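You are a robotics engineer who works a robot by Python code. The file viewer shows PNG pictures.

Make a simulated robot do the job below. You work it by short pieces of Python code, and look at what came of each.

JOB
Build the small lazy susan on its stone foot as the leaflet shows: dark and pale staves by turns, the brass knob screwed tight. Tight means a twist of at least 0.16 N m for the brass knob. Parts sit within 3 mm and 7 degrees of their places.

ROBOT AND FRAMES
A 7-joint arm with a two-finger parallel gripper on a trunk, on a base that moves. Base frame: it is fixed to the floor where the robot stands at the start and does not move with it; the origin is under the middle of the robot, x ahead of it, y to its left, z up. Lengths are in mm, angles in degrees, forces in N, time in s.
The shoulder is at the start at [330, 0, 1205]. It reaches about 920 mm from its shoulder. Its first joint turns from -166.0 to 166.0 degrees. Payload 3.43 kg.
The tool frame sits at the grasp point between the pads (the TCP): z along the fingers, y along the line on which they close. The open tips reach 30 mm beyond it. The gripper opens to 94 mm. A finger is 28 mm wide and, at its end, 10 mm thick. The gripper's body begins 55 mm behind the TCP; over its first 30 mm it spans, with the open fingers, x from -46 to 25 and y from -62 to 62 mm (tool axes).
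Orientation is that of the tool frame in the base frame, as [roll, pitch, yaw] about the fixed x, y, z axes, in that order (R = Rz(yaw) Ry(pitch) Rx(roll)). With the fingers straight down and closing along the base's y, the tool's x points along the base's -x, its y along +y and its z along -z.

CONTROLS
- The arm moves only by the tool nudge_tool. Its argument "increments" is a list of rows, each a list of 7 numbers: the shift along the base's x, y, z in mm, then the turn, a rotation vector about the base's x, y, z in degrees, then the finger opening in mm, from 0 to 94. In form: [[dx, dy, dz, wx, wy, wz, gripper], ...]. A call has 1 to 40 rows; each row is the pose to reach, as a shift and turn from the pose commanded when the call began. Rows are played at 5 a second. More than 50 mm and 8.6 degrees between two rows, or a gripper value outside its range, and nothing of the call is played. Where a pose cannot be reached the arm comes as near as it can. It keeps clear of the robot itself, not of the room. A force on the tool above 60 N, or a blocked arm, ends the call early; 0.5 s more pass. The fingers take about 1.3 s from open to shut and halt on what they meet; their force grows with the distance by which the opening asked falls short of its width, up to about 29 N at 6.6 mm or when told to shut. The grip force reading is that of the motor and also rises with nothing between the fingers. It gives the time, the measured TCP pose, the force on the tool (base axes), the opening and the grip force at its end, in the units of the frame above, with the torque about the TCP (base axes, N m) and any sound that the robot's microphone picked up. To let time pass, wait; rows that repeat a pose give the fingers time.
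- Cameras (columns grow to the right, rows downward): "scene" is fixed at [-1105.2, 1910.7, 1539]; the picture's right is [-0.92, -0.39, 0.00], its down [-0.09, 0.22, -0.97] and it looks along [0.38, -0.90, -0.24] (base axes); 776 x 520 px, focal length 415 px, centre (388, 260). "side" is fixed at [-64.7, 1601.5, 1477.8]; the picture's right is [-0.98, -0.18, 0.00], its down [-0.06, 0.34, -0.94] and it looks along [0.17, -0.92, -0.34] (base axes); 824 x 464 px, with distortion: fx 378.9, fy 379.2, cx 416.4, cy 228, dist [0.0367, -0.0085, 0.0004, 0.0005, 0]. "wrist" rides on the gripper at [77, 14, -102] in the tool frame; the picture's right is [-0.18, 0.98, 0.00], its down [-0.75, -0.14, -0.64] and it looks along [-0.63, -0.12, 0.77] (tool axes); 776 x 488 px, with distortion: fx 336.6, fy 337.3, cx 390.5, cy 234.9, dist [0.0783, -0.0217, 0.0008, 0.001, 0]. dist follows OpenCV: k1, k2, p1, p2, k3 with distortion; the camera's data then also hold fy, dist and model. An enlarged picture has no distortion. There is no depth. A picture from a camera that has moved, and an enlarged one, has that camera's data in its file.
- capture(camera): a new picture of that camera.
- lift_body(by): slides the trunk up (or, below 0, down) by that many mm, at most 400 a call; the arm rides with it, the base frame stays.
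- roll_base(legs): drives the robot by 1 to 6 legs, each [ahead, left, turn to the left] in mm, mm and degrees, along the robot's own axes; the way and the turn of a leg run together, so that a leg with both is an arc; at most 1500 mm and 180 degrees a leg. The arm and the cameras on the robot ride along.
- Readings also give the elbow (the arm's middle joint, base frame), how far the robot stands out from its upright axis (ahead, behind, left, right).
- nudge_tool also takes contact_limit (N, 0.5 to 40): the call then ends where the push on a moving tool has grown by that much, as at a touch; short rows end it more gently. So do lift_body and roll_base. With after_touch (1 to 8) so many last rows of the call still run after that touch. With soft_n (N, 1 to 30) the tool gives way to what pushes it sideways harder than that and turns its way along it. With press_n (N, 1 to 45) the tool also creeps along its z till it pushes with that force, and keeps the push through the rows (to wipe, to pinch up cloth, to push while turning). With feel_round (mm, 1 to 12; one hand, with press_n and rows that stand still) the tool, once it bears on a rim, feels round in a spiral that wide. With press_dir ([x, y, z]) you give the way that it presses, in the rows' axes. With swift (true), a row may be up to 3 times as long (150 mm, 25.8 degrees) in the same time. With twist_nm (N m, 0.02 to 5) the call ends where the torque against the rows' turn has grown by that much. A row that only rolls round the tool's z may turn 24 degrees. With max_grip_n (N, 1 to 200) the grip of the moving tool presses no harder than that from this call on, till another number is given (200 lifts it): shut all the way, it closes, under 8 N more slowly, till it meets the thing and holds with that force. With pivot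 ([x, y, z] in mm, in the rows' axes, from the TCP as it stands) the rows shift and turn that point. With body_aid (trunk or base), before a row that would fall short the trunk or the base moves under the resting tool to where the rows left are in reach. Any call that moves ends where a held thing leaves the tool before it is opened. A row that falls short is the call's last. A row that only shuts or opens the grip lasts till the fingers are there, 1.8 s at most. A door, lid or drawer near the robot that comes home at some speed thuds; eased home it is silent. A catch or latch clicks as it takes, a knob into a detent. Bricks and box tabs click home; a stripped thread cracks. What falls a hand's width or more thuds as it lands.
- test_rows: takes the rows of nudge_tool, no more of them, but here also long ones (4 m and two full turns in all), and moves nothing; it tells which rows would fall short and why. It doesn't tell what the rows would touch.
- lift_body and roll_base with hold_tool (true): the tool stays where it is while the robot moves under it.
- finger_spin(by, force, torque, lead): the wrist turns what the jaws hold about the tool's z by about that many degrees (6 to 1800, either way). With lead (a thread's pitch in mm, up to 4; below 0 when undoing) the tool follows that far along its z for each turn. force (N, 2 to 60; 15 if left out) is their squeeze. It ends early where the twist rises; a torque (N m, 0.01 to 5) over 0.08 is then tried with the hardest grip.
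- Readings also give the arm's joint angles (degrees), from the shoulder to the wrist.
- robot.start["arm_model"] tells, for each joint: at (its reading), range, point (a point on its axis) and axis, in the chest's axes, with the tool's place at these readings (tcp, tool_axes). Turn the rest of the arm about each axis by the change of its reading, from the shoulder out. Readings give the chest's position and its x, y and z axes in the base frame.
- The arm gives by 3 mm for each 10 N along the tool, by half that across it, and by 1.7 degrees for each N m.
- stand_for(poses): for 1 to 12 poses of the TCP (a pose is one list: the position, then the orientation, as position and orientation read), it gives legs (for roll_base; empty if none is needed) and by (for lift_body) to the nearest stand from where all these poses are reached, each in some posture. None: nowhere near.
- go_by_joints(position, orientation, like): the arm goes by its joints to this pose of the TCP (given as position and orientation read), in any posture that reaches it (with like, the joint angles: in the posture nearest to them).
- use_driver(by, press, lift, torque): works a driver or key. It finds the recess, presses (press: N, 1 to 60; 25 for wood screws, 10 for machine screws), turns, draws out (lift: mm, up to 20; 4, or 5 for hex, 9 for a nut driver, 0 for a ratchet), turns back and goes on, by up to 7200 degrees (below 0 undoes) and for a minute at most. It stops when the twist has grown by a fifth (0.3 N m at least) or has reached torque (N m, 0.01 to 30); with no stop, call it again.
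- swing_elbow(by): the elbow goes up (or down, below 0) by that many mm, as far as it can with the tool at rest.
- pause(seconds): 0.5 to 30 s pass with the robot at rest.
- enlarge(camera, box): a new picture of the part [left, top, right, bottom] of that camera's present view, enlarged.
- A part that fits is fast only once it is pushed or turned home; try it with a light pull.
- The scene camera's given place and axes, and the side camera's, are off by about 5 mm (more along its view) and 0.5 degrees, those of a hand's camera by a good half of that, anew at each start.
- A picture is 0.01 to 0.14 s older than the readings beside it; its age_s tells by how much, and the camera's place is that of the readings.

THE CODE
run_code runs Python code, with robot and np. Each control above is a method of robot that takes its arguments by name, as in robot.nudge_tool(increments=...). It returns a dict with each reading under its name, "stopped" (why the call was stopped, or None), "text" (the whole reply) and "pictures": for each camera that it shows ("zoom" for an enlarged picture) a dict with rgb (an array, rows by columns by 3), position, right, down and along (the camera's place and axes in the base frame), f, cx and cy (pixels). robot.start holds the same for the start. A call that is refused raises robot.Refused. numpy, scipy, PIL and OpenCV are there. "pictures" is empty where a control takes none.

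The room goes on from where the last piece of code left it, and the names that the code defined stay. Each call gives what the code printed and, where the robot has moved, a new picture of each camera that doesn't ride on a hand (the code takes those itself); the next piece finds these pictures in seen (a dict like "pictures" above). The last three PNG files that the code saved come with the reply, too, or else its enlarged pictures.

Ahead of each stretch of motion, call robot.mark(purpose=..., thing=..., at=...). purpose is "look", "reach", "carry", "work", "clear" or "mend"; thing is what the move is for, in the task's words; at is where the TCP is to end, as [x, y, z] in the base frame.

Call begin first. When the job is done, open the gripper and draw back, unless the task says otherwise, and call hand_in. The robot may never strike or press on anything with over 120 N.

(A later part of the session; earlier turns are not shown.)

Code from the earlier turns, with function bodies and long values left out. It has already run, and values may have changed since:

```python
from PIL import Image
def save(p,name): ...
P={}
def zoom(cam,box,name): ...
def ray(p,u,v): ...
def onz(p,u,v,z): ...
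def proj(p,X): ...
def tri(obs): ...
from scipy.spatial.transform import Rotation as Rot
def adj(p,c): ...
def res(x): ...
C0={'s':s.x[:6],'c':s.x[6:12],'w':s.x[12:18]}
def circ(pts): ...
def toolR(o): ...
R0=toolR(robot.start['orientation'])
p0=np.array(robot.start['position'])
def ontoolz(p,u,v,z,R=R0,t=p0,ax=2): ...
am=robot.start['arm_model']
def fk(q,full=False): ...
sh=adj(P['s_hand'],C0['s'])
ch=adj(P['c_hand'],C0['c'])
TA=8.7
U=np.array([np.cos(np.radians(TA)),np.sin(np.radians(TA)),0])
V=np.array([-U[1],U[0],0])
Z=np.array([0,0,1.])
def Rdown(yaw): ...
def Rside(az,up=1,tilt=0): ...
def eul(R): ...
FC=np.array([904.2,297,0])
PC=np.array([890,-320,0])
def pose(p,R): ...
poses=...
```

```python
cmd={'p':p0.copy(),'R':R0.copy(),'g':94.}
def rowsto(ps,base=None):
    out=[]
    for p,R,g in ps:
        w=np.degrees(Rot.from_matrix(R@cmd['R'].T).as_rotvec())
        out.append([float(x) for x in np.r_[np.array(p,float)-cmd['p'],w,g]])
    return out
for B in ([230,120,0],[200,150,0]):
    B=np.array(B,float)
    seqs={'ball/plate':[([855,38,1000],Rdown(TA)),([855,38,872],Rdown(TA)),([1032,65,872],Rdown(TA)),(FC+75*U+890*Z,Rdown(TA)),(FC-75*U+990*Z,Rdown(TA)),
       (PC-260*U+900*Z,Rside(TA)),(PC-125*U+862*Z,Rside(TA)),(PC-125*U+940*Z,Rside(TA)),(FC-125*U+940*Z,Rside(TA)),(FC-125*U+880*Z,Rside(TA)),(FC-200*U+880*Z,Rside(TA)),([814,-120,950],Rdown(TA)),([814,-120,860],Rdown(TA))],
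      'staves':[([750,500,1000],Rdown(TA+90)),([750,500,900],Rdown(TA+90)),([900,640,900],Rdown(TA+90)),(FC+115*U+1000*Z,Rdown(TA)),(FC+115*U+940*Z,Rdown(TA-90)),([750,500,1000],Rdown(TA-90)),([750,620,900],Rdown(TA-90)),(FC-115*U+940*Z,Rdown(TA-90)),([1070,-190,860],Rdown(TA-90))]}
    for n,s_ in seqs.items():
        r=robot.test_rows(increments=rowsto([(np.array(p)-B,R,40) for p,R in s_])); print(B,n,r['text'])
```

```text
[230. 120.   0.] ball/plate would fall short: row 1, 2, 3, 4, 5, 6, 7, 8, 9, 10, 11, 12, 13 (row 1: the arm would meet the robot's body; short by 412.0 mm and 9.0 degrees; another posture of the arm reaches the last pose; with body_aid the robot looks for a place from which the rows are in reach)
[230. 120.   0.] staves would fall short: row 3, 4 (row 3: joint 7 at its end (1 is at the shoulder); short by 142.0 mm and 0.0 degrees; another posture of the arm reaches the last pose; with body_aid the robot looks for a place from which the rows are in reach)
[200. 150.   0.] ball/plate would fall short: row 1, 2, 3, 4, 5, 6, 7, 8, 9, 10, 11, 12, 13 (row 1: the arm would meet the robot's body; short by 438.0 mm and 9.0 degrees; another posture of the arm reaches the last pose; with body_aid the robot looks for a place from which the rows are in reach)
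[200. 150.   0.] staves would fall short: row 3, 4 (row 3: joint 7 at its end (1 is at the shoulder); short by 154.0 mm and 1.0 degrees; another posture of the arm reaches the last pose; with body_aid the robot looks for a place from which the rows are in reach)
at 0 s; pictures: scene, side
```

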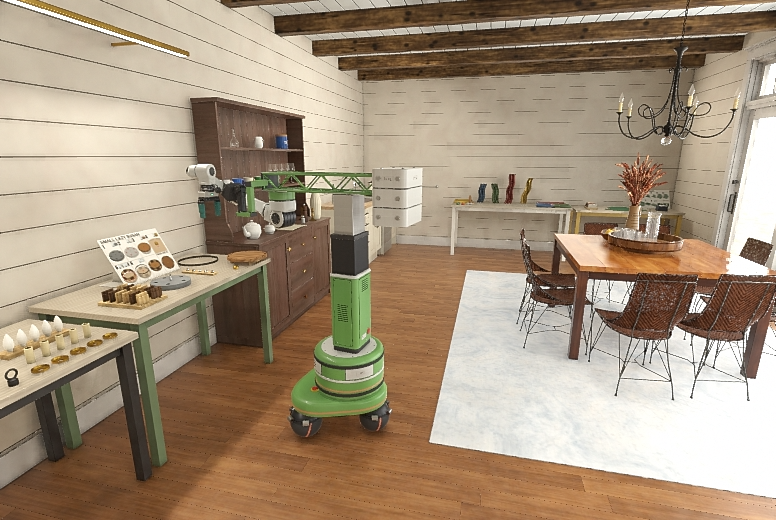

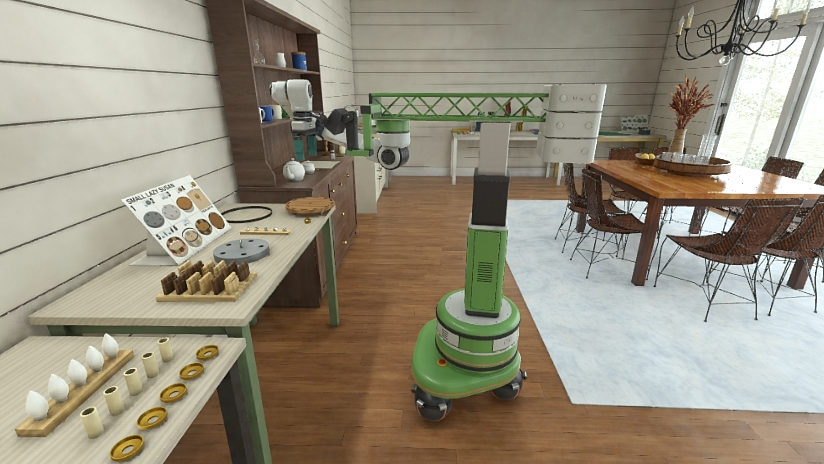

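```python
for B in ([150,0,0],[200,130,0],[150,80,0]):
    B=np.array(B,float)
    pre=[(p0+B+[120,0,-150],Rdown(TA))]
    seqs={'ball/plate':pre+[([855,38,1000],Rdown(TA)),([855,38,872],Rdown(TA)),([1032,65,872],Rdown(TA)),(FC+75*U+890*Z,Rdown(TA)),(FC-75*U+990*Z,Rdown(TA)),
       (PC-220*U+900*Z,Rside(TA)),(PC-125*U+862*Z,Rside(TA)),(PC-125*U+940*Z,Rside(TA)),(FC-125*U+940*Z,Rside(TA)),(FC-125*U+880*Z,Rside(TA)),(FC-200*U+880*Z,Rside(TA)),([814,-120,950],Rdown(TA)),([814,-120,860],Rdown(TA))],
      'staves':pre+[([750,500,1000],Rdown(TA-90)),([750,500,900],Rdown(TA-90)),([900,640,900],Rdown(TA-90)),(FC+115*U+1000*Z,Rdown(TA)),(FC+115*U+940*Z,Rdown(TA+90)),([750,500,1000],Rdown(TA-90)),([750,620,900],Rdown(TA-90)),(FC-115*U+940*Z,Rdown(TA-90)),([1070,-190,860],Rdown(TA-90))]}
    for n,s_ in seqs.items():
        r=robot.test_rows(increments=rowsto([(np.array(p)-B,R,40) for p,R in s_])); print(B,n,r['text'])
```

```text
[150.   0.   0.] ball/plate would fall short: row 7, 8, 10, 13, 14 (row 7: joint 4 at its end (1 is at the shoulder); short by 428.0 mm and 78.0 degrees; another posture of the arm reaches the last pose; with body_aid the robot looks for a place from which the rows are in reach)
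[150.   0.   0.] staves would fall short: row 4, 5, 6, 7 (row 4: joint 4 at its end (1 is at the shoulder); short by 72.0 mm and 0.0 degrees; another posture of the arm reaches the last pose; with body_aid the robot looks for a place from which the rows are in reach)
[200. 130.   0.] ball/plate would fall short: row 7, 8, 9, 10, 11, 12, 13, 14 (row 7: joint 7 at its end (1 is at the shoulder); short by 262.0 mm and 47.0 degrees; another posture of the arm reaches the last pose; with body_aid the robot looks for a place from which the rows are in reach)
[200. 130.   0.] staves would fall short: row 6, 7 (row 6: joint 7 at its end (1 is at the shoulder); short by 30.0 mm and 45.0 degrees; another posture of the arm reaches the last pose; with body_aid the robot looks for a place from which the rows are in reach)
[150.  80.   0.] ball/plate would fall short: row 7, 8, 9, 10 (row 7: joint 7 at its end (1 is at the shoulder); short by 196.0 mm and 35.0 degrees; another posture of the arm reaches the last pose; with body_aid the robot looks for a place from which the rows are in reach)
[150.  80.   0.] staves would fall short: row 6, 7 (row 6: joint 7 at its end (1 is at the shoulder); short by 34.0 mm and 52.0 degrees; another posture of the arm reaches the last pose; with body_aid the robot looks for a place from which the rows are in reach)
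at 0 s; pictures: scene, side
```

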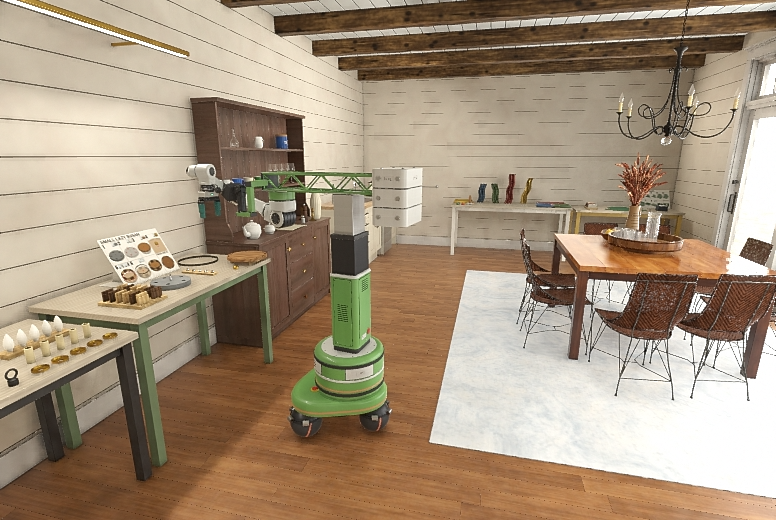

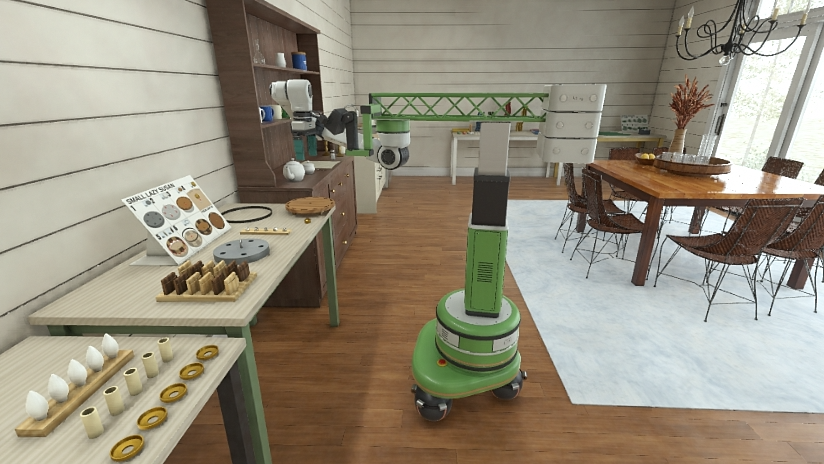

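```python
for B in ([200,130,0],[180,100,0]):
    B=np.array(B,float)
    pre=[(p0+B+[120,0,-150],Rdown(TA))]
    Rs=Rside(TA,-1)
    seqs={'ball/plate':pre+[([855,38,1000],Rdown(TA)),([1032,65,872],Rdown(TA)),(FC-75*U+990*Z,Rdown(TA)),
       (PC-220*U+900*Z,Rs),(PC-125*U+862*Z,Rs),(PC-125*U+940*Z,Rs),(FC-125*U+940*Z,Rs),(FC-125*U+880*Z,Rs),(FC-200*U+880*Z,Rs),([814,-120,950],Rdown(TA-90)),([814,-120,860],Rdown(TA-90))],
      'staves':pre+[([750,500,1000],Rdown(TA-90)),([900,640,900],Rdown(TA-90)),(FC+115*U+1000*Z,Rdown(TA-180)),(FC+115*U+940*Z,Rdown(TA-270)),([750,500,1000],Rdown(TA-120)),([750,620,900],Rdown(TA-90)),(FC-115*U+940*Z,Rdown(TA-90)),([1070,-190,860],Rdown(TA-90))]}
    for n,s_ in seqs.items():
        r=robot.test_rows(increments=rowsto([(np.array(p)-B,R,40) for p,R in s_])); print(B,n,r['text'])
print(r.keys())
```

```text
[200. 130.   0.] ball/plate would fall short: row 5, 6, 7, 8, 9, 10, 11 (row 5: joint 4 at its end (1 is at the shoulder); short by 528.0 mm and 95.0 degrees; another posture of the arm reaches the last pose; with body_aid the robot looks for a place from which the rows are in reach)
[200. 130.   0.] staves would fall short: row 5, 6 (row 5: joint 7 at its end (1 is at the shoulder); short by 10.0 mm and 45.0 degrees; another posture of the arm reaches the last pose; with body_aid the robot looks for a place from which the rows are in reach)
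[180. 100.   0.] ball/plate would fall short: row 5, 6, 7, 8, 9, 10, 11 (row 5: joint 4 at its end (1 is at the shoulder); short by 496.0 mm and 90.0 degrees; another posture of the arm reaches the last pose; with body_aid the robot looks for a place from which the rows are in reach)
[180. 100.   0.] staves would fall short: row 5, 6 (row 5: joint 7 at its end (1 is at the shoulder); short by 10.0 mm and 47.0 degrees; another posture of the arm reaches the last pose; with body_aid the robot looks for a place from which the rows are in reach)
dict_keys(['stopped', 'text', 'would fall short', 'pictures'])
at 0 s; pictures: scene, side
```

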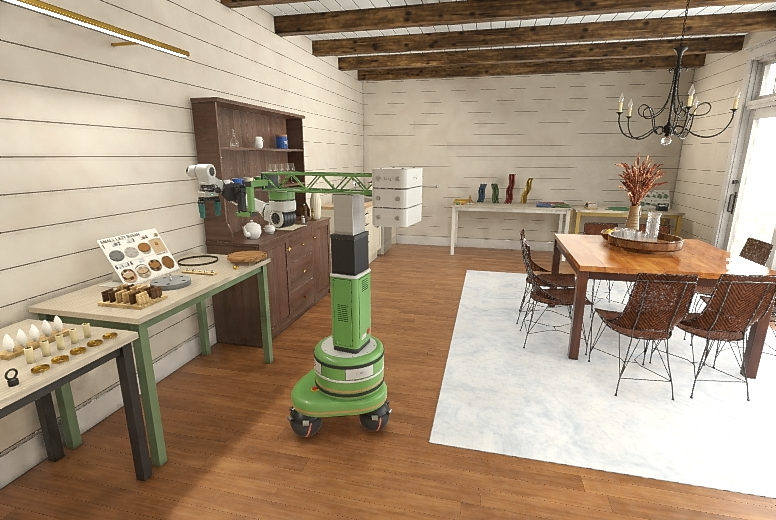

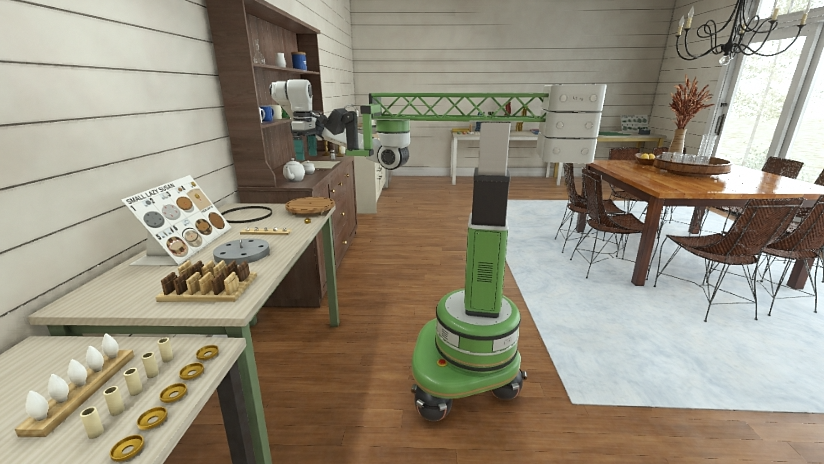

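```python
LIM=np.array(am['range'])
def ikstep(q,p,R,qref=None,it=30):
    q=np.array(q,float)
    for _ in range(it):
        t,Rm,pts,axs=fk(q,True)
        e=np.r_[(p-t)/300,Rot.from_matrix(R@Rm.T).as_rotvec()]
        J=np.r_[np.cross(axs,t-pts).T/300,axs.T]
        Ji=J.T@np.linalg.inv(J@J.T+1e-4*np.eye(6))
        dq=Ji@e
        mid=LIM.mean(1);hw=(LIM[:,1]-LIM[:,0])/2;s=(q-mid)/hw
        g=-(np.sign(s)*np.clip(np.abs(s)-.7,0,None)**2)*0.3
        if _<it-5: dq+=(np.eye(7)-Ji@J)@g
        q=np.clip(q+np.degrees(np.clip(dq,-.2,.2)),LIM[:,0],LIM[:,1])
    t,Rm=fk(q);return q,np.linalg.norm(t-p),np.degrees(np.linalg.norm(Rot.from_matrix(R@Rm.T).as_rotvec()))
def simpath(q,S,seq,head=0):
    Rh=Rot.from_euler('z',head,degrees=True).as_matrix()
    for p,R in seq:
        t,Rm=fk(q);p=Rh.T@(np.array(p,float)-S);R=Rh.T@R;w=Rot.from_matrix(R@Rm.T).as_rotvec()
        n=int(max(np.linalg.norm(p-t)/40,np.degrees(np.linalg.norm(w))/8))+1
        for i in range(1,n+1):
            q,e,a=ikstep(q,t+(p-t)*i/n,Rot.from_rotvec(w*i/n).as_matrix()@Rm,it=8)
        print(np.round(Rh@p+S),np.round(q),round(e),round(a),'elbow',np.round(Rh@fk(q,True)[2][3]+S))
    return q
q0=np.array(am['at'])
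S=np.array([530,130,1205.])
pre=[(p0+[200,130,0]+[120,0,-150],Rdown(TA))]
for up in (1,-1):
    Rs=Rside(TA,up)
    simpath(q0,S,pre+[([855,38,1000],Rdown(TA)),([1032,65,872],Rdown(TA)),(FC-75*U+990*Z,Rdown(TA)),
       (PC-220*U+900*Z,Rs),(PC-125*U+862*Z,Rs),(PC-125*U+940*Z,Rs),(FC-125*U+940*Z,Rs),(FC-125*U+880*Z,Rs),(FC-200*U+880*Z,Rs),([814,-120,950],Rdown(TA-90))]);print()
simpath(q0,S,pre+[([750,500,1000],Rdown(TA-90)),([900,640,900],Rdown(TA-90)),(FC+115*U+1000*Z,Rdown(TA-180)),(FC+115*U+940*Z,Rdown(TA-270)),([750,500,1000],Rdown(TA-120)),([750,620,900],Rdown(TA-90)),(FC-115*U+940*Z,Rdown(TA-90)),([1070,-190,860],Rdown(TA-90))])
```

```text
[ 923.  386. 1107.] [  15.   93.  -77.   95.  -86.  103. -108.] 0 0 elbow [ 896.   66. 1235.]
[ 855.   38. 1000.] [  77.   85.  -87.  124.  -92.   96. -141.] 0 0 elbow [ 652. -221. 1173.]
[1032.   65.  872.] [  53.   77.  -95.   86. -103.   84. -155.] 0 0 elbow [ 774. -138. 1117.]
[830. 286. 990.] [ 33.  83. -87. 124. -94.  96. -99.] 0 0 elbow [ 858.  -42. 1165.]
[ 673. -353.  900.] [ 122.   29.  -43.   64.  -71.   92. -172.] 0 12 elbow [446. -55. 893.]
[ 766. -339.  862.] [ 106.   24.  -33.   62.  -77.   86. -172.] 0 16 elbow [500. -46. 878.]
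[ 766. -339.  940.] [ 106.   25.  -31.   74.  -78.   85. -172.] 0 3 elbow [497. -52. 881.]
[781. 278. 940.] [  47.  -66.  -26.  133.  -88.   43. -172.] 30 40 elbow [ 322.  380. 1024.]
[781. 278. 880.] [  63.  -66.  -19.  123.  -88.   60. -172.] 38 45 elbow [ 391.  423. 1022.]
[707. 267. 880.] [  81.  -66.    2.  125.  -89.   91. -172.] 80 39 elbow [ 480.  450. 1020.]
[ 814. -120.  950.] [  98.   60.  -75.  117. -113.  115.  -90.] 1 0 elbow [ 519. -198. 1028.]

[ 923.  386. 1107.] [  15.   93.  -77.   95.  -86.  103. -108.] 0 0 elbow [ 896.   66. 1235.]
[ 855.   38. 1000.] [  77.   85.  -87.  124.  -92.   96. -141.] 0 0 elbow [ 652. -221. 1173.]
[1032.   65.  872.] [  53.   77.  -95.   86. -103.   84. -155.] 0 0 elbow [ 774. -138. 1117.]
[830. 286. 990.] [ 33.  83. -87. 124. -94.  96. -99.] 0 0 elbow [ 858.  -42. 1165.]
[ 673. -353.  900.] [ 131.   72. -107.   70. -164.  -71. -172.] 68 42 elbow [ 329. -159. 1081.]
[ 766. -339.  862.] [ 121.   67. -106.   67. -164.  -64. -172.] 66 46 elbow [ 387. -177. 1049.]
[ 766. -339.  940.] [ 126.   74. -103.   82. -164.  -55. -172.] 58 41 elbow [ 349. -176. 1093.]
[781. 278. 940.] [ 164.   54. -147.  147. -164.   -2. -172.] 217 88 elbow [264.  32. 963.]
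[781. 278. 880.] [ 164.   56. -147.  146. -164.  -16. -172.] 251 87 elbow [258.  31. 970.]
[707. 267. 880.] [ 164.   66. -147.  147. -164.  -22. -172.] 239 84 elbow [ 221.   20. 1027.]
[ 814. -120.  950.] [  98.   60.  -75.  117. -112.  115.  -89.] 0 0 elbow [ 519. -198. 1029.]

[ 923.  386. 1107.] [  15.   93.  -77.   95.  -86.  103. -108.] 0 0 elbow [ 896.   66. 1235.]
[ 750.  500. 1000.] [ -6.  91. -91. 106. -89.  89.  13.] 0 0 elbow [ 895.  204. 1210.]
[900. 640. 900.] [-25.  82. -94.  51. -93.  82. -23.] 0 0 elbow [ 848.  318. 1154.]
[1018.  314. 1000.] [ 24.  91. -91.  85. -89.  89.  53.] 0 0 elbow [ 884.   13. 1212.]
[1018.  314.  940.] [ 24.  87. -96.  85. -93.  84. 142.] 0 0 elbow [ 884.   15. 1180.]
[ 750.  500. 1000.] [ -6.  92. -92. 106. -88.  87.  43.] 0 0 elbow [ 895.  204. 1219.]
[750. 620. 900.] [-24.  84. -98.  79. -95.  81.   5.] 0 0 elbow [ 852.  311. 1160.]
[791. 280. 940.] [  32.   92. -103.  130.  -96.   79.   -0.] 0 0 elbow [ 864.  -35. 1213.]
[1070. -190.  860.] [  58.   84. -107.   49.  -83.   73. -108.] 0 0 elbow [ 754. -164. 1156.]
at 0 s; pictures: none, as the robot has not moved
```

```python
def az(a): return np.array([np.cos(np.radians(a)),np.sin(np.radians(a)),0])
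def dense(seq,p,R,step=45,ang=8):
    out=[]
    for it in seq:
        p1,R1=np.array(it[0],float),it[1];w=Rot.from_matrix(R1@R.T).as_rotvec()
        n=int(max(np.linalg.norm(p1-p)/step,np.degrees(np.linalg.norm(w))/ang))+1
        out+=[(p+(p1-p)*i/n,Rot.from_rotvec(w*i/n).as_matrix()@R) for i in range(1,n+1)];p,R=p1,R1
    return out
def rowsto(ps):
    out=[];prev=np.zeros(3)
    for p,R,g in ps:
        w=np.degrees(Rot.from_matrix(R@cmd['R'].T).as_rotvec());n=np.linalg.norm(w)
        if n>90:
            w2=w*(n-360)/n
            if np.linalg.norm(w2-prev)<np.linalg.norm(w-prev): w=w2
        prev=w
        out.append([float(x) for x in np.r_[np.array(p,float)-cmd['p'],w,g]])
    return out
B=np.array([100,30,0.]);S=B+[330,0,1205]
for up,a1,a2 in [(1,-20,30),(-1,-20,30),(1,-20,8.7),(1,-5,8.7)]:
    seq=[(p0+B+[120,0,-150],Rdown(TA)),([855,38,1000],Rdown(TA)),([1032,65,872],Rdown(TA)),(FC-75*U+990*Z,Rdown(TA)),
      ([760,0,1000],Rot.from_rotvec(-np.radians(40)*V).as_matrix()@Rdown(TA-up*50)),
      (PC-200*az(a1)+880*Z,Rside(a1,up)),(PC-125*az(a1)+862*Z,Rside(a1,up)),(PC-125*az(a1)+940*Z,Rside(a1,up)),(FC-125*az(a2)+940*Z,Rside(a2,up)),(FC-125*az(a2)+880*Z,Rside(a2,up)),(FC-200*az(a2)+880*Z,Rside(a2,up)),([814,-120,950],Rdown(TA-up*60))]
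    simpath(q0,S,seq)
    d=dense(seq,p0+B,R0,step=120,ang=25)
    print(len(d),robot.test_rows(increments=rowsto([(p-B,R,40) for p,R in d[:40]]))['text'])
```

```text
[ 823.  286. 1107.] [  15.   93.  -77.   95.  -86.  103. -108.] 0 0 elbow [ 796.  -34. 1235.]
[ 855.   38. 1000.] [  53.   85.  -86.  107.  -93.   95. -135.] 0 0 elbow [ 683. -242. 1177.]
[1032.   65.  872.] [  30.   78.  -91.   59. -100.   83. -159.] 0 0 elbow [ 762. -119. 1125.]
[830. 286. 990.] [  17.   85.  -87.   96.  -94.   94. -110.] 0 0 elbow [ 795.  -42. 1178.]
[ 760.    0. 1000.] [  84.   79.  -88.  147. -128.   78.  -72.] 18 3 elbow [ 508. -328. 1137.]
[ 702. -252.  880.] [ 157.   50. -127.  120. -156.   -4.  -76.] 0 0 elbow [ 192. -102.  950.]
[ 773. -277.  862.] [ 145.   42. -118.  110. -155.   -2.  -80.] 0 0 elbow [ 259. -132.  916.]
[ 773. -277.  940.] [ 144.   43. -111.  121. -148.   10.  -82.] 0 0 elbow [ 254. -139.  923.]
[796. 234. 940.] [ 129.   24. -147.  133. -164.   21.  -91.] 36 3 elbow [369. -79. 854.]
[796. 234. 880.] [ 130.   26. -147.  124. -164.   10.  -93.] 75 8 elbow [357. -88. 859.]
[731. 197. 880.] [ 137.   40. -147.  133. -164.    4.  -93.] 118 14 elbow [ 287. -131.  901.]
[ 814. -120.  950.] [  77.   72.  -83.  109. -105.  102.  -99.] 0 0 elbow [ 548. -306. 1095.]
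30 would fall short: row 13, 14, 15, 16, 17, 18, 23, 24, 25, 26, 27 (row 13: joint 4 at its end (1 is at the shoulder); short by 31.0 mm and 7.0 degrees; another posture of the arm reaches the last pose; with body_aid the robot looks for a place from which the rows are in reach)
[ 823.  286. 1107.] [  15.   93.  -77.   95.  -86.  103. -108.] 0 0 elbow [ 796.  -34. 1235.]
[ 855.   38. 1000.] [  53.   85.  -86.  107.  -93.   95. -135.] 0 0 elbow [ 683. -242. 1177.]
[1032.   65.  872.] [  30.   78.  -91.   59. -100.   83. -159.] 0 0 elbow [ 762. -119. 1125.]
[830. 286. 990.] [  17.   85.  -87.   96.  -94.   94. -110.] 0 0 elbow [ 795.  -42. 1178.]
[ 760.    0. 1000.] [  78.  100.  -97.  147. -130.   63. -154.] 23 3 elbow [ 540. -321. 1266.]
[ 702. -252.  880.] [ 156.   54. -126.  134. -164.   12. -172.] 55 73 elbow [ 182. -115.  967.]
[ 773. -277.  862.] [ 141.   48. -118.  126. -164.   18. -172.] 66 73 elbow [ 247. -163.  943.]
[ 773. -277.  940.] [ 132.   61. -113.  139. -164.   36. -172.] 92 60 elbow [ 246. -230. 1012.]
[796. 234. 940.] [ -27.  102. -147.  140. -164.  115. -103.] 88 18 elbow [ 748.  217. 1254.]
[796. 234. 880.] [ -31.   94. -147.  131. -164.  115.  -99.] 116 22 elbow [ 738.  240. 1202.]
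[731. 197. 880.] [ -42.   85. -147.  142. -164.  115.  -90.] 188 41 elbow [ 689.  290. 1140.]
[ 814. -120.  950.] [  21.  124. -147.  129. -164.  -34.  -71.] 298 48 elbow [ 740.  -69. 1387.]
30 would fall short: row 13, 14, 15, 16, 17, 18, 19, 20, 21, 22, 23, 24, 25, 26, 27, 28, 29, 30 (row 13: joint 4 at its end (1 is at the shoulder); short by 37.0 mm and 8.0 degrees; another posture of the arm reaches the last pose; with body_aid the robot looks for a place from which the rows are in reach)
[ 823.  286. 1107.] [  15.   93.  -77.   95.  -86.  103. -108.] 0 0 elbow [ 796.  -34. 1235.]
[ 855.   38. 1000.] [  53.   85.  -86.  107.  -93.   95. -135.] 0 0 elbow [ 683. -242. 1177.]
[1032.   65.  872.] [  30.   78.  -91.   59. -100.   83. -159.] 0 0 elbow [ 762. -119. 1125.]
[830. 286. 990.] [  17.   85.  -87.   96.  -94.   94. -110.] 0 0 elbow [ 795.  -42. 1178.]
[ 760.    0. 1000.] [  84.   79.  -88.  147. -128.   78.  -72.] 18 3 elbow [ 508. -328. 1137.]
[ 702. -252.  880.] [ 157.   50. -127.  120. -156.   -4.  -76.] 0 0 elbow [ 192. -102.  950.]
[ 773. -277.  862.] [ 145.   42. -118.  110. -155.   -2.  -80.] 0 0 elbow [ 259. -132.  916.]
[ 773. -277.  940.] [ 144.   43. -111.  121. -148.   10.  -82.] 0 0 elbow [ 254. -139.  923.]
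[781. 278. 940.] [ 164.   32. -147.  147. -164.   22.  -75.] 308 19 elbow [270. -37. 875.]
[781. 278. 880.] [ 164.   33. -147.  146. -164.   11. -104.] 341 27 elbow [265. -39. 878.]
[707. 267. 880.] [ 164.   43. -147.  147. -164.    5. -129.] 325 50 elbow [215. -53. 912.]
[ 814. -120.  950.] [ 164.  -37. -139.  147. -164.  115. -167.] 276 73 elbow [673.  74. 926.]
30 would fall short: row 13, 14, 15, 16, 17, 18, 21, 22, 23, 24, 25, 26, 27, 28, 29, 30 (row 13: joint 4 at its end (1 is at the shoulder); short by 31.0 mm and 7.0 degrees; another posture of the arm reaches the last pose; with body_aid the robot looks for a place from which the rows are in reach)
[ 823.  286. 1107.] [  15.   93.  -77.   95.  -86.  103. -108.] 0 0 elbow [ 796.  -34. 1235.]
[ 855.   38. 1000.] [  53.   85.  -86.  107.  -93.   95. -135.] 0 0 elbow [ 683. -242. 1177.]
[1032.   65.  872.] [  30.   78.  -91.   59. -100.   83. -159.] 0 0 elbow [ 762. -119. 1125.]
[830. 286. 990.] [  17.   85.  -87.   96.  -94.   94. -110.] 0 0 elbow [ 795.  -42. 1178.]
[ 760.    0. 1000.] [  84.   79.  -88.  147. -128.   78.  -72.] 18 3 elbow [ 508. -328. 1137.]
[ 691. -303.  880.] [ 131.   74. -128.  104. -135.  -31.  -76.] 0 0 elbow [ 222. -252. 1078.]
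[ 765. -309.  862.] [ 122.   66. -123.   97. -134.  -27.  -78.] 0 0 elbow [ 281. -268. 1038.]
[ 765. -309.  940.] [ 125.   72. -117.  107. -128.  -19.  -79.] 0 0 elbow [ 259. -275. 1075.]
[781. 278. 940.] [ 164.   32. -147.  147. -164.   22.  -75.] 308 19 elbow [270. -37. 875.]
[781. 278. 880.] [ 164.   33. -147.  146. -164.   11. -104.] 341 27 elbow [265. -39. 878.]
[707. 267. 880.] [ 164.   43. -147.  147. -164.    5. -129.] 325 50 elbow [215. -53. 912.]
[ 814. -120.  950.] [ 164.  -37. -139.  147. -164.  115. -167.] 276 73 elbow [673.  74. 926.]
29 would fall short: row 13, 14, 15, 16, 21, 22, 23, 24, 25, 26, 27, 28 (row 13: joint 4 at its end (1 is at the shoulder); short by 31.0 mm and 7.0 degrees; another posture of the arm reaches the last pose; with body_aid the robot looks for a place from which the rows are in reach)
at 0 s; pictures: scene, side
```

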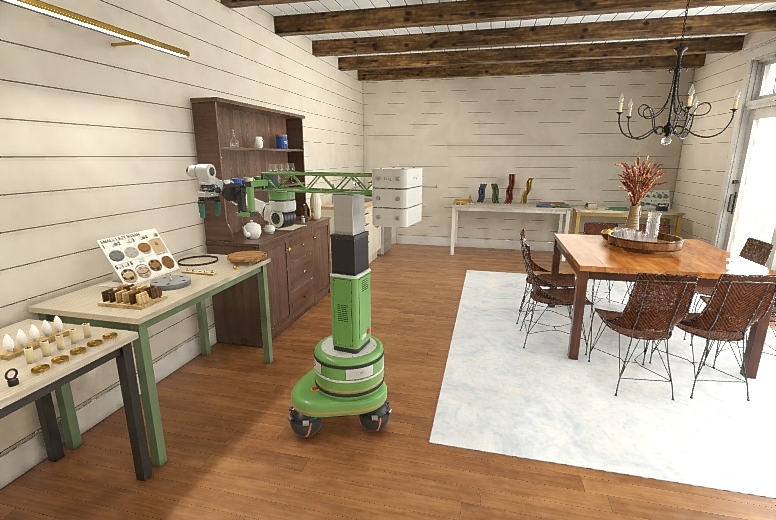

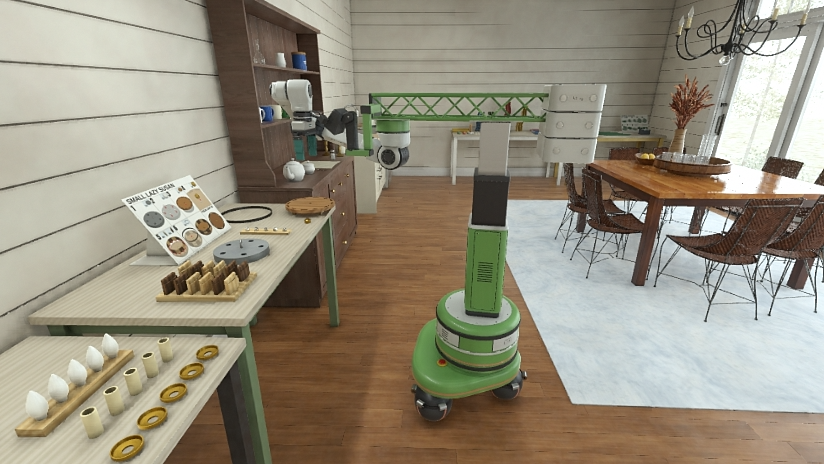

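```python
LOG=[]
def sync(r):
    cmd['p']=np.array(r['position'],float);cmd['R']=toolR(r['orientation'])
def brief(r):
    print('t',r['t'],'pos',r['position'],'ori',r['orientation'],'F',r['wrist_force'],'T',r['wrist_torque'],'w',r['grip_width'],'gf',r['grasp_force'],'| stop:',r['stopped'])
    extra=[l for l in r['text'].split('\n') if not l.startswith(('t:','position','orientation','wrist_','grip_w','grasp_f','trunk','robot x','stands','chest','joint angles','elbow'))]
    print('   q',r['joint angles'],'elbow',r['elbow'],'dcmd',np.round(np.array(r['position'])-cmd['p'],1),extra)
def mkpath(way,acc=16.,start=None):
    """way: dicts p,R,g,b (blend mm),v (mm a row). Smooth rows with eased ends."""
    st=start or cmd
    W=[dict(p=st['p'],R=st['R'],g=st['g'],b=0,v=45)]
    for w in way:
        W.append(dict(p=np.array(w.get('p',W[-1]['p']),float),R=w.get('R',W[-1]['R']),g=float(w.get('g',W[-1]['g'])),b=w.get('b',0),v=w.get('v',45),w=w.get('w',8.)))
    # unwrapped rotation vectors from the start
    rv=[np.zeros(3)]
    X=[]
    segs=[]
    for a,b in zip(W[:-1],W[1:]):
        w=np.degrees(Rot.from_matrix(b['R']@a['R'].T).as_rotvec())
        segs.append((a,b,w,max(np.linalg.norm(b['p']-a['p']),np.linalg.norm(w)*45/b['w'],1e-3)))
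    def at(i,s):
        a,b,w,L=segs[i];return a['p']+(b['p']-a['p'])*s,Rot.from_rotvec(np.radians(w*s)).as_matrix()@a['R'],a['g']+(b['g']-a['g'])*s
    pts=[]
    for i,(a,b,w,L) in enumerate(segs):
        D=max(np.linalg.norm(b['p']-a['p']),1e-6)
        s0=min(a['b']/D,.5) if i>0 else 0; s1=1-(min(b['b']/D,.5) if i<len(segs)-1 else 0)
        for s in np.linspace(s0,s1,max(2,int(L*(s1-s0)/1.5))): pts.append(at(i,s)+(b['v'],b['w']))
        if s1<1:
            a2,b2,w2,L2=segs[i+1];s2=min(b['b']/max(np.linalg.norm(b2['p']-a2['p']),1e-6),.5)
            for t in np.linspace(0,1,60)[1:-1]:
                q1=at(i,s1+(1-s1)*t);q2=at(i+1,s2*t)
                Rm=Rot.from_rotvec(Rot.from_matrix(q2[1]@q1[1].T).as_rotvec()*t).as_matrix()@q1[1]
                pts.append((q1[0]*(1-t)+q2[0]*t,Rm,q1[2]*(1-t)+q2[2]*t,b['v']*(1-t)+b2['v']*t,min(b['w'],b2['w'])))
    ds=np.array([max(np.linalg.norm(b[0]-a[0]),np.degrees(np.linalg.norm(Rot.from_matrix(b[1]@a[1].T).as_rotvec()))*45/b[4],1e-6) for a,b in zip(pts[:-1],pts[1:])])
    v=np.array([p[3] for p in pts],float);v[0]=min(v[0],5);v[-1]=min(v[-1],3)
    for i in range(1,len(v)): v[i]=min(v[i],np.sqrt(v[i-1]**2+2*acc*ds[i-1]))
    for i in range(len(v)-2,-1,-1): v[i]=min(v[i],np.sqrt(v[i+1]**2+2*acc*ds[i]))
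    T=np.r_[0,np.cumsum(ds/((v[1:]+v[:-1])/2))];n=max(1,int(np.ceil(T[-1])))
    out=[]
    for k in range(1,n+1):
        t=T[-1]*k/n;j=min(max(np.searchsorted(T,t),1),len(T)-1);f=(t-T[j-1])/(T[j]-T[j-1]);a,b=pts[j-1],pts[j]
        out.append((a[0]+(b[0]-a[0])*f,Rot.from_rotvec(Rot.from_matrix(b[1]@a[1].T).as_rotvec()*f).as_matrix()@a[1],a[2]+(b[2]-a[2])*f))
    return out
def play(ps,quiet=False,**kw):
    global last
    while ps:
        part,ps=ps[:40],ps[40:]
        r=robot.nudge_tool(increments=rowsto(part),**kw);last=r
        cmd['g']=part[-1][2]
        if r['stopped'] or 'press_n' in kw or 'soft_n' in kw: sync(r)
        else: cmd['p'],cmd['R']=np.array(part[-1][0],float),part[-1][1]
        if not quiet or r['stopped']: brief(r)
        if r['stopped']: break
    return r
def go(*way,test=True,acc=16.,quiet=False,**kw):
    ps=mkpath(way,acc)
    if test:
        t=robot.test_rows(increments=rowsto(ps[:40]))
        if 'would fall short: row' in t['text']: raise Exception(t['text'])
    return play(ps,quiet=quiet,**kw)
def grip(g,quiet=False,**kw): return play([(cmd['p'],cmd['R'],g)],quiet=quiet,**kw)
def shot(name,box=None):
    r=robot.capture(camera='wrist') if box is None else robot.enlarge(camera='wrist',box=box)
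    p=r['pictures']['wrist' if box is None else 'zoom'];p['tp']=np.array(last['position'],float);p['tR']=toolR(last['orientation']);p['gw']=last['grip_width']
    P[name]=p;save(p,name+'.png');return p
for n in P:
    if n[0]=='w': P[n]['tp']=p0;P[n]['tR']=R0;P[n]['gw']=94.1
L=lambda p:[round(float(x),1) for x in p]
robot.mark(purpose='reach',thing='first ball',at=[855,38,872])
r=robot.roll_base(legs=[[100,30,0]]);last=r;sync(r);brief(r);print(r['robot x, y, heading'])
shot('w1');
```

```text
t 1.4 pos [704.8, 285.8, 1256.9] ori [-179.9, -0.1, 179.8] F [-0.3, -0.4, -0.1] T [-0.01, 0.0, 0.01] w 94.1 gf 0.0 | stop: None
   q [9.3, 103.7, -60.5, 101.7, -68.7, 114.9, -79.2] elbow [788.1, 2.6, 1307.8] dcmd [0. 0. 0.] []
[97.5, 32.1, -0.0]
at 1 s; pictures: scene, side, w1.png
```

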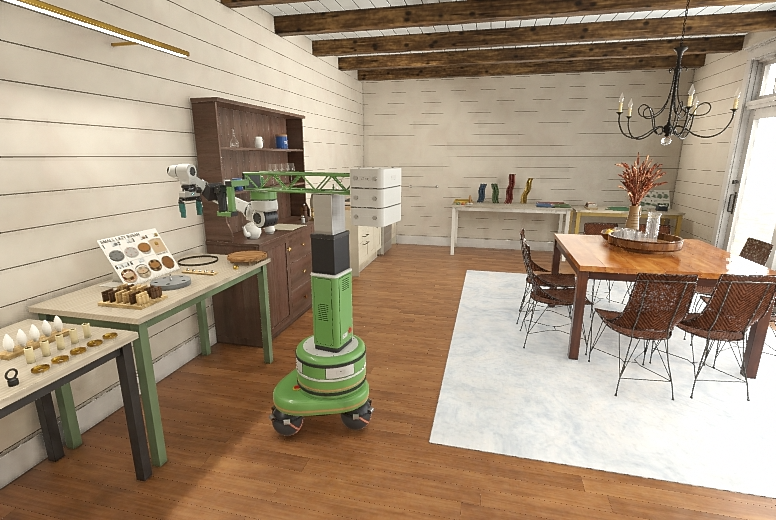

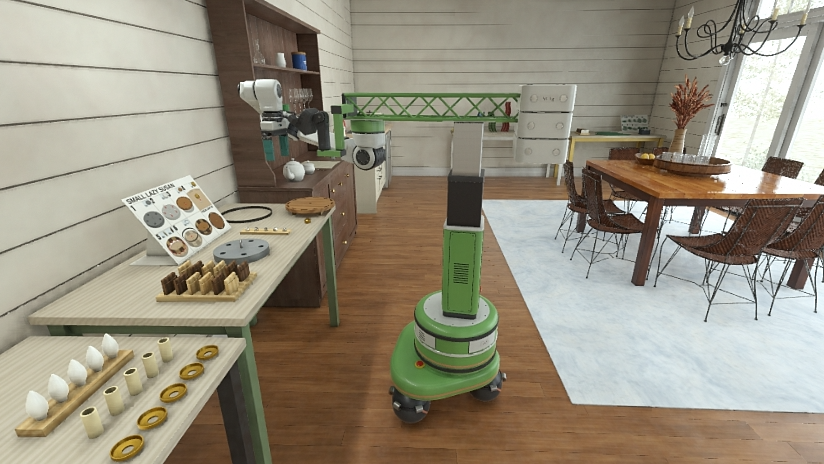

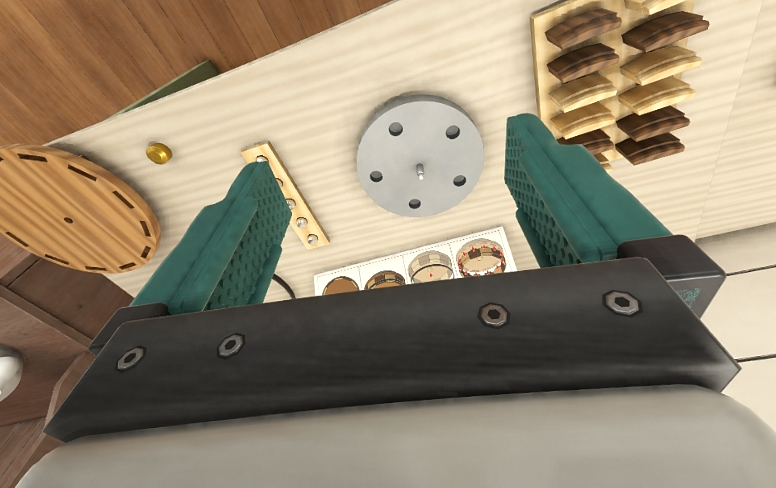

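```python
shot('w1_foot',[330,85,510,225]);shot('w1_plate',[0,120,200,290]);shot('w1_st',[510,0,740,175])
go(dict(p=[790,275,1170],R=Rdown(4),b=80),dict(p=[830,215,1040],R=Rdown(TA),g=94))
shot('w2');
```

```text
t 3.9 pos [829.3, 215.5, 1040.2] ori [179.8, -0.1, -171.3] F [-0.8, -0.4, 0.3] T [-0.02, 0.0, 0.01] w 94.1 gf 0.0 | stop: None
   q [27.9, 93.5, -87.2, 103.6, -85.8, 91.7, -112.8] elbow [775.2, -110.0, 1232.1] dcmd [-0.7  0.5  0.2] ["joints allow a turn about the tool's z of: [290.0, -60.0]"]
at 4 s; pictures: scene, side, w1_plate.png, w1_st.png, w2.png
```

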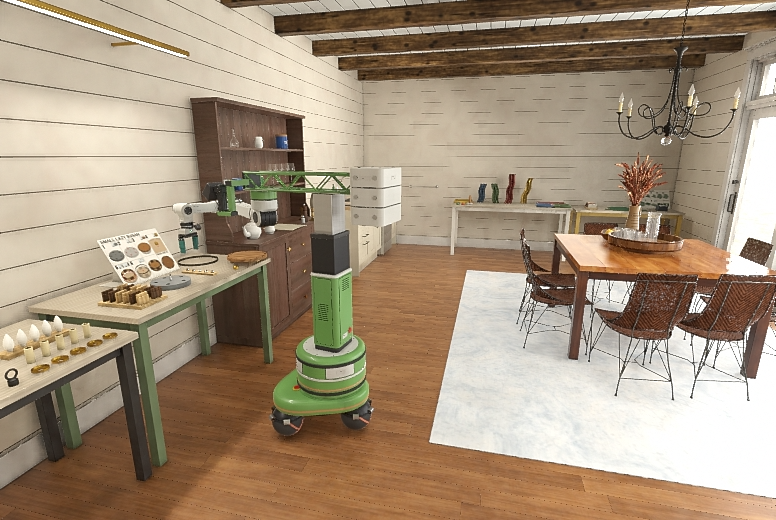

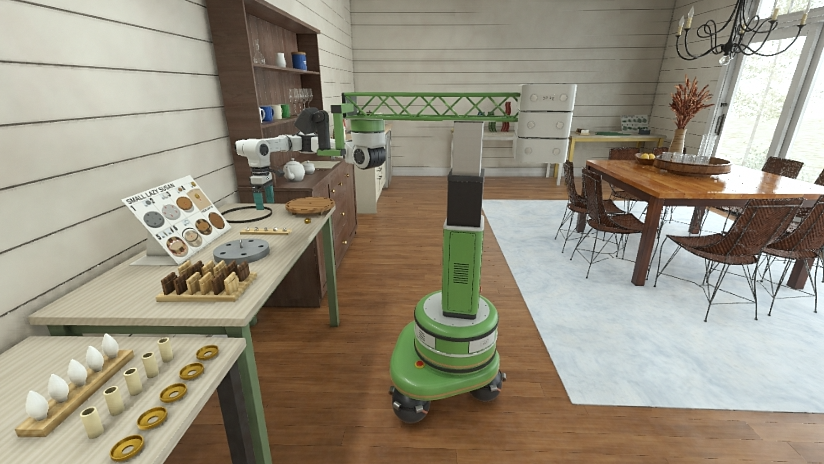

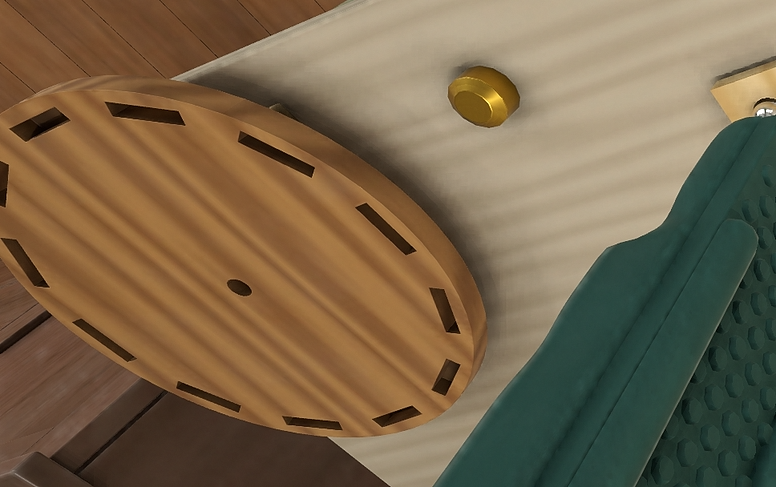

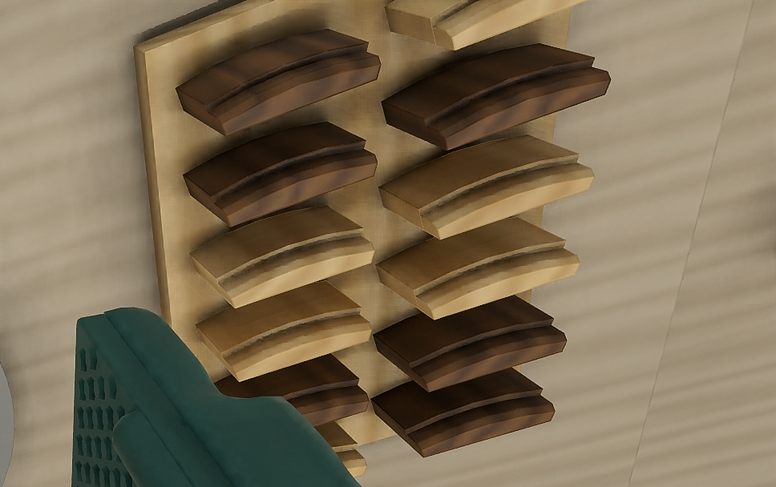

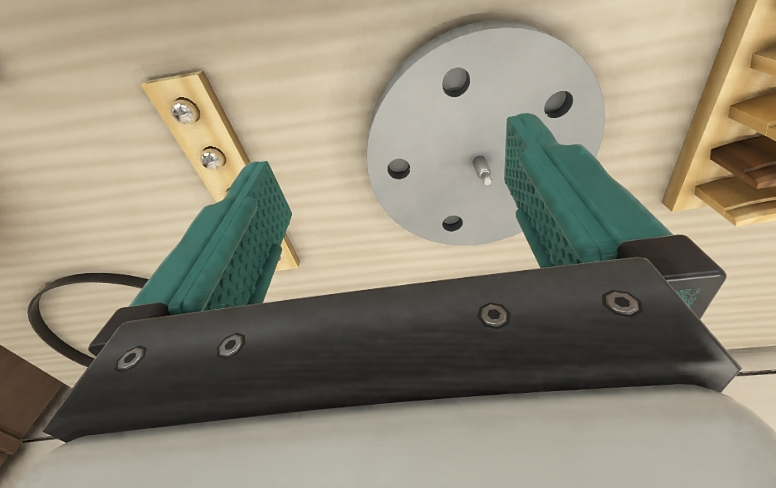

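```python
shot('w2_foot',[350,10,620,250]);shot('w2_balls',[120,55,320,280])
go(dict(p=[852,60,975],g=60,b=50),dict(p=[854.7,38.5,915],g=38))
shot('w3');
```

```text
t 5.9 pos [854.4, 39.3, 913.7] ori [179.7, -0.1, -171.0] F [0.2, 0.1, -0.1] T [-0.01, 0.0, 0.01] w 37.6 gf 0.1 | stop: None
   q [52.6, 84.3, -99.1, 105.4, -97.7, 82.7, -135.3] elbow [682.9, -240.1, 1164.7] dcmd [-0.3  0.8 -1.3] ["joints allow a turn about the tool's z of: [320.0, -30.0]"]
at 6 s; pictures: scene, side, w2_foot.png, w2_balls.png, w3.png
```

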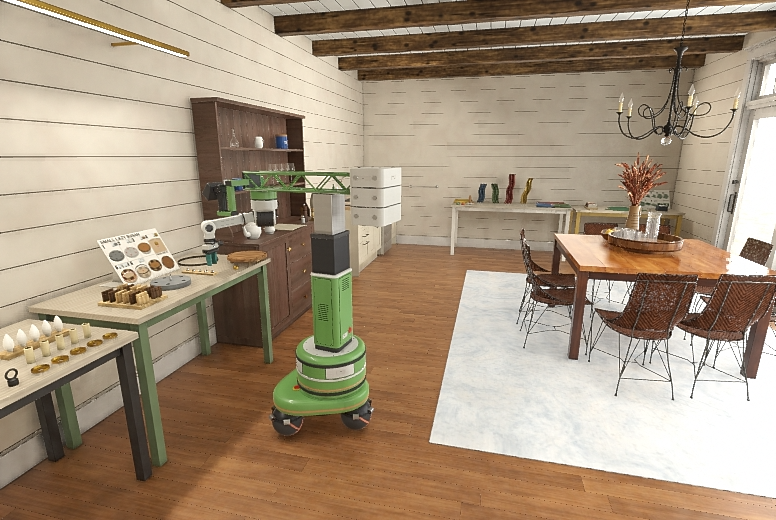

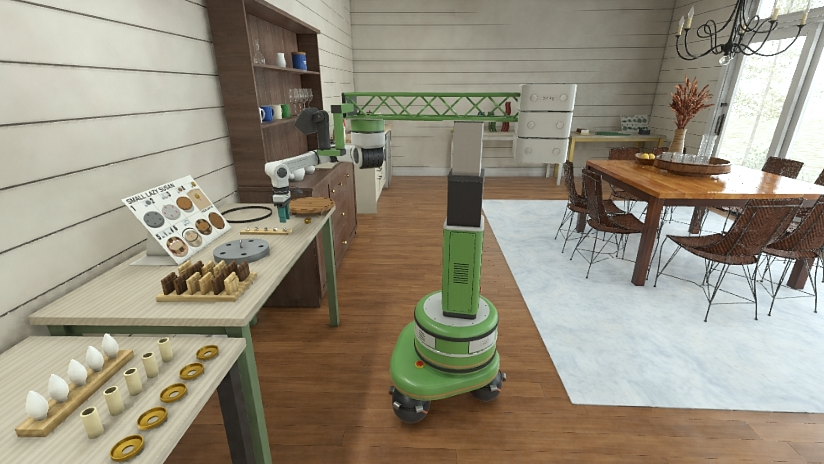

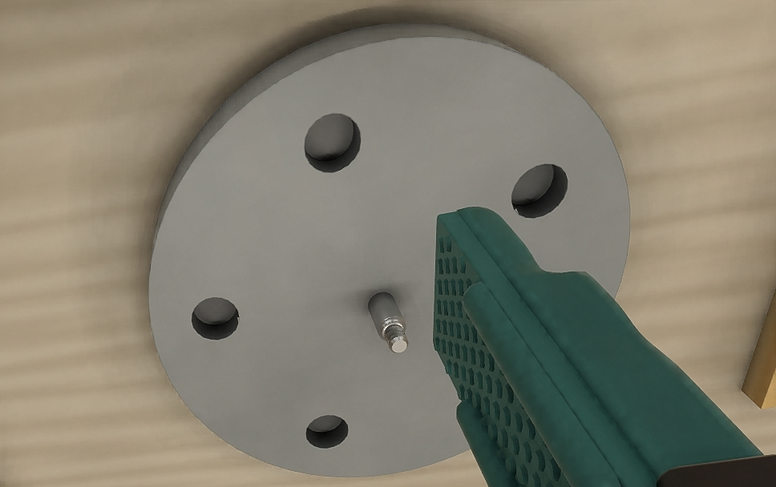

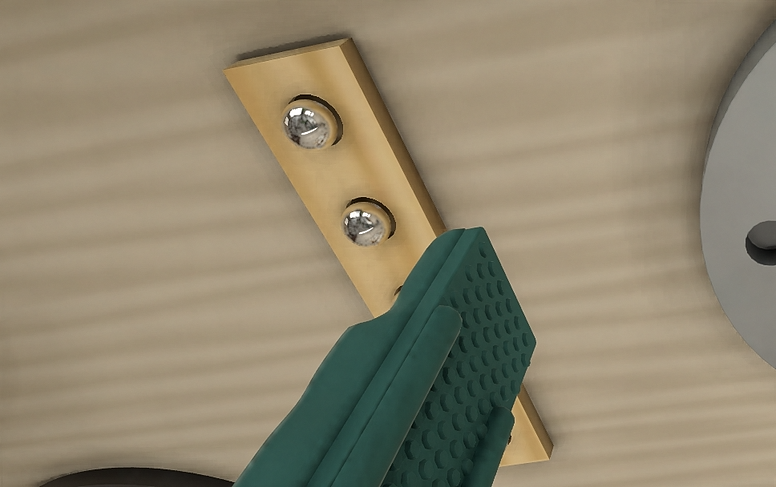

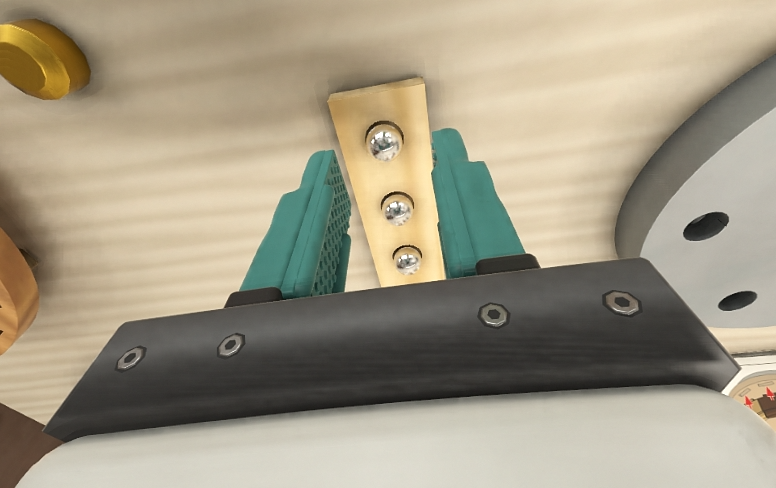

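```python
Image.fromarray(P['w1_foot']['rgb']).save('w1_foot.png')
shot('w3_b',[260,65,520,290]);shot('w3_f',[600,150,776,340]);
```

```text
at 6 s; pictures: w1_foot.png, w3_b.png, w3_f.png
```

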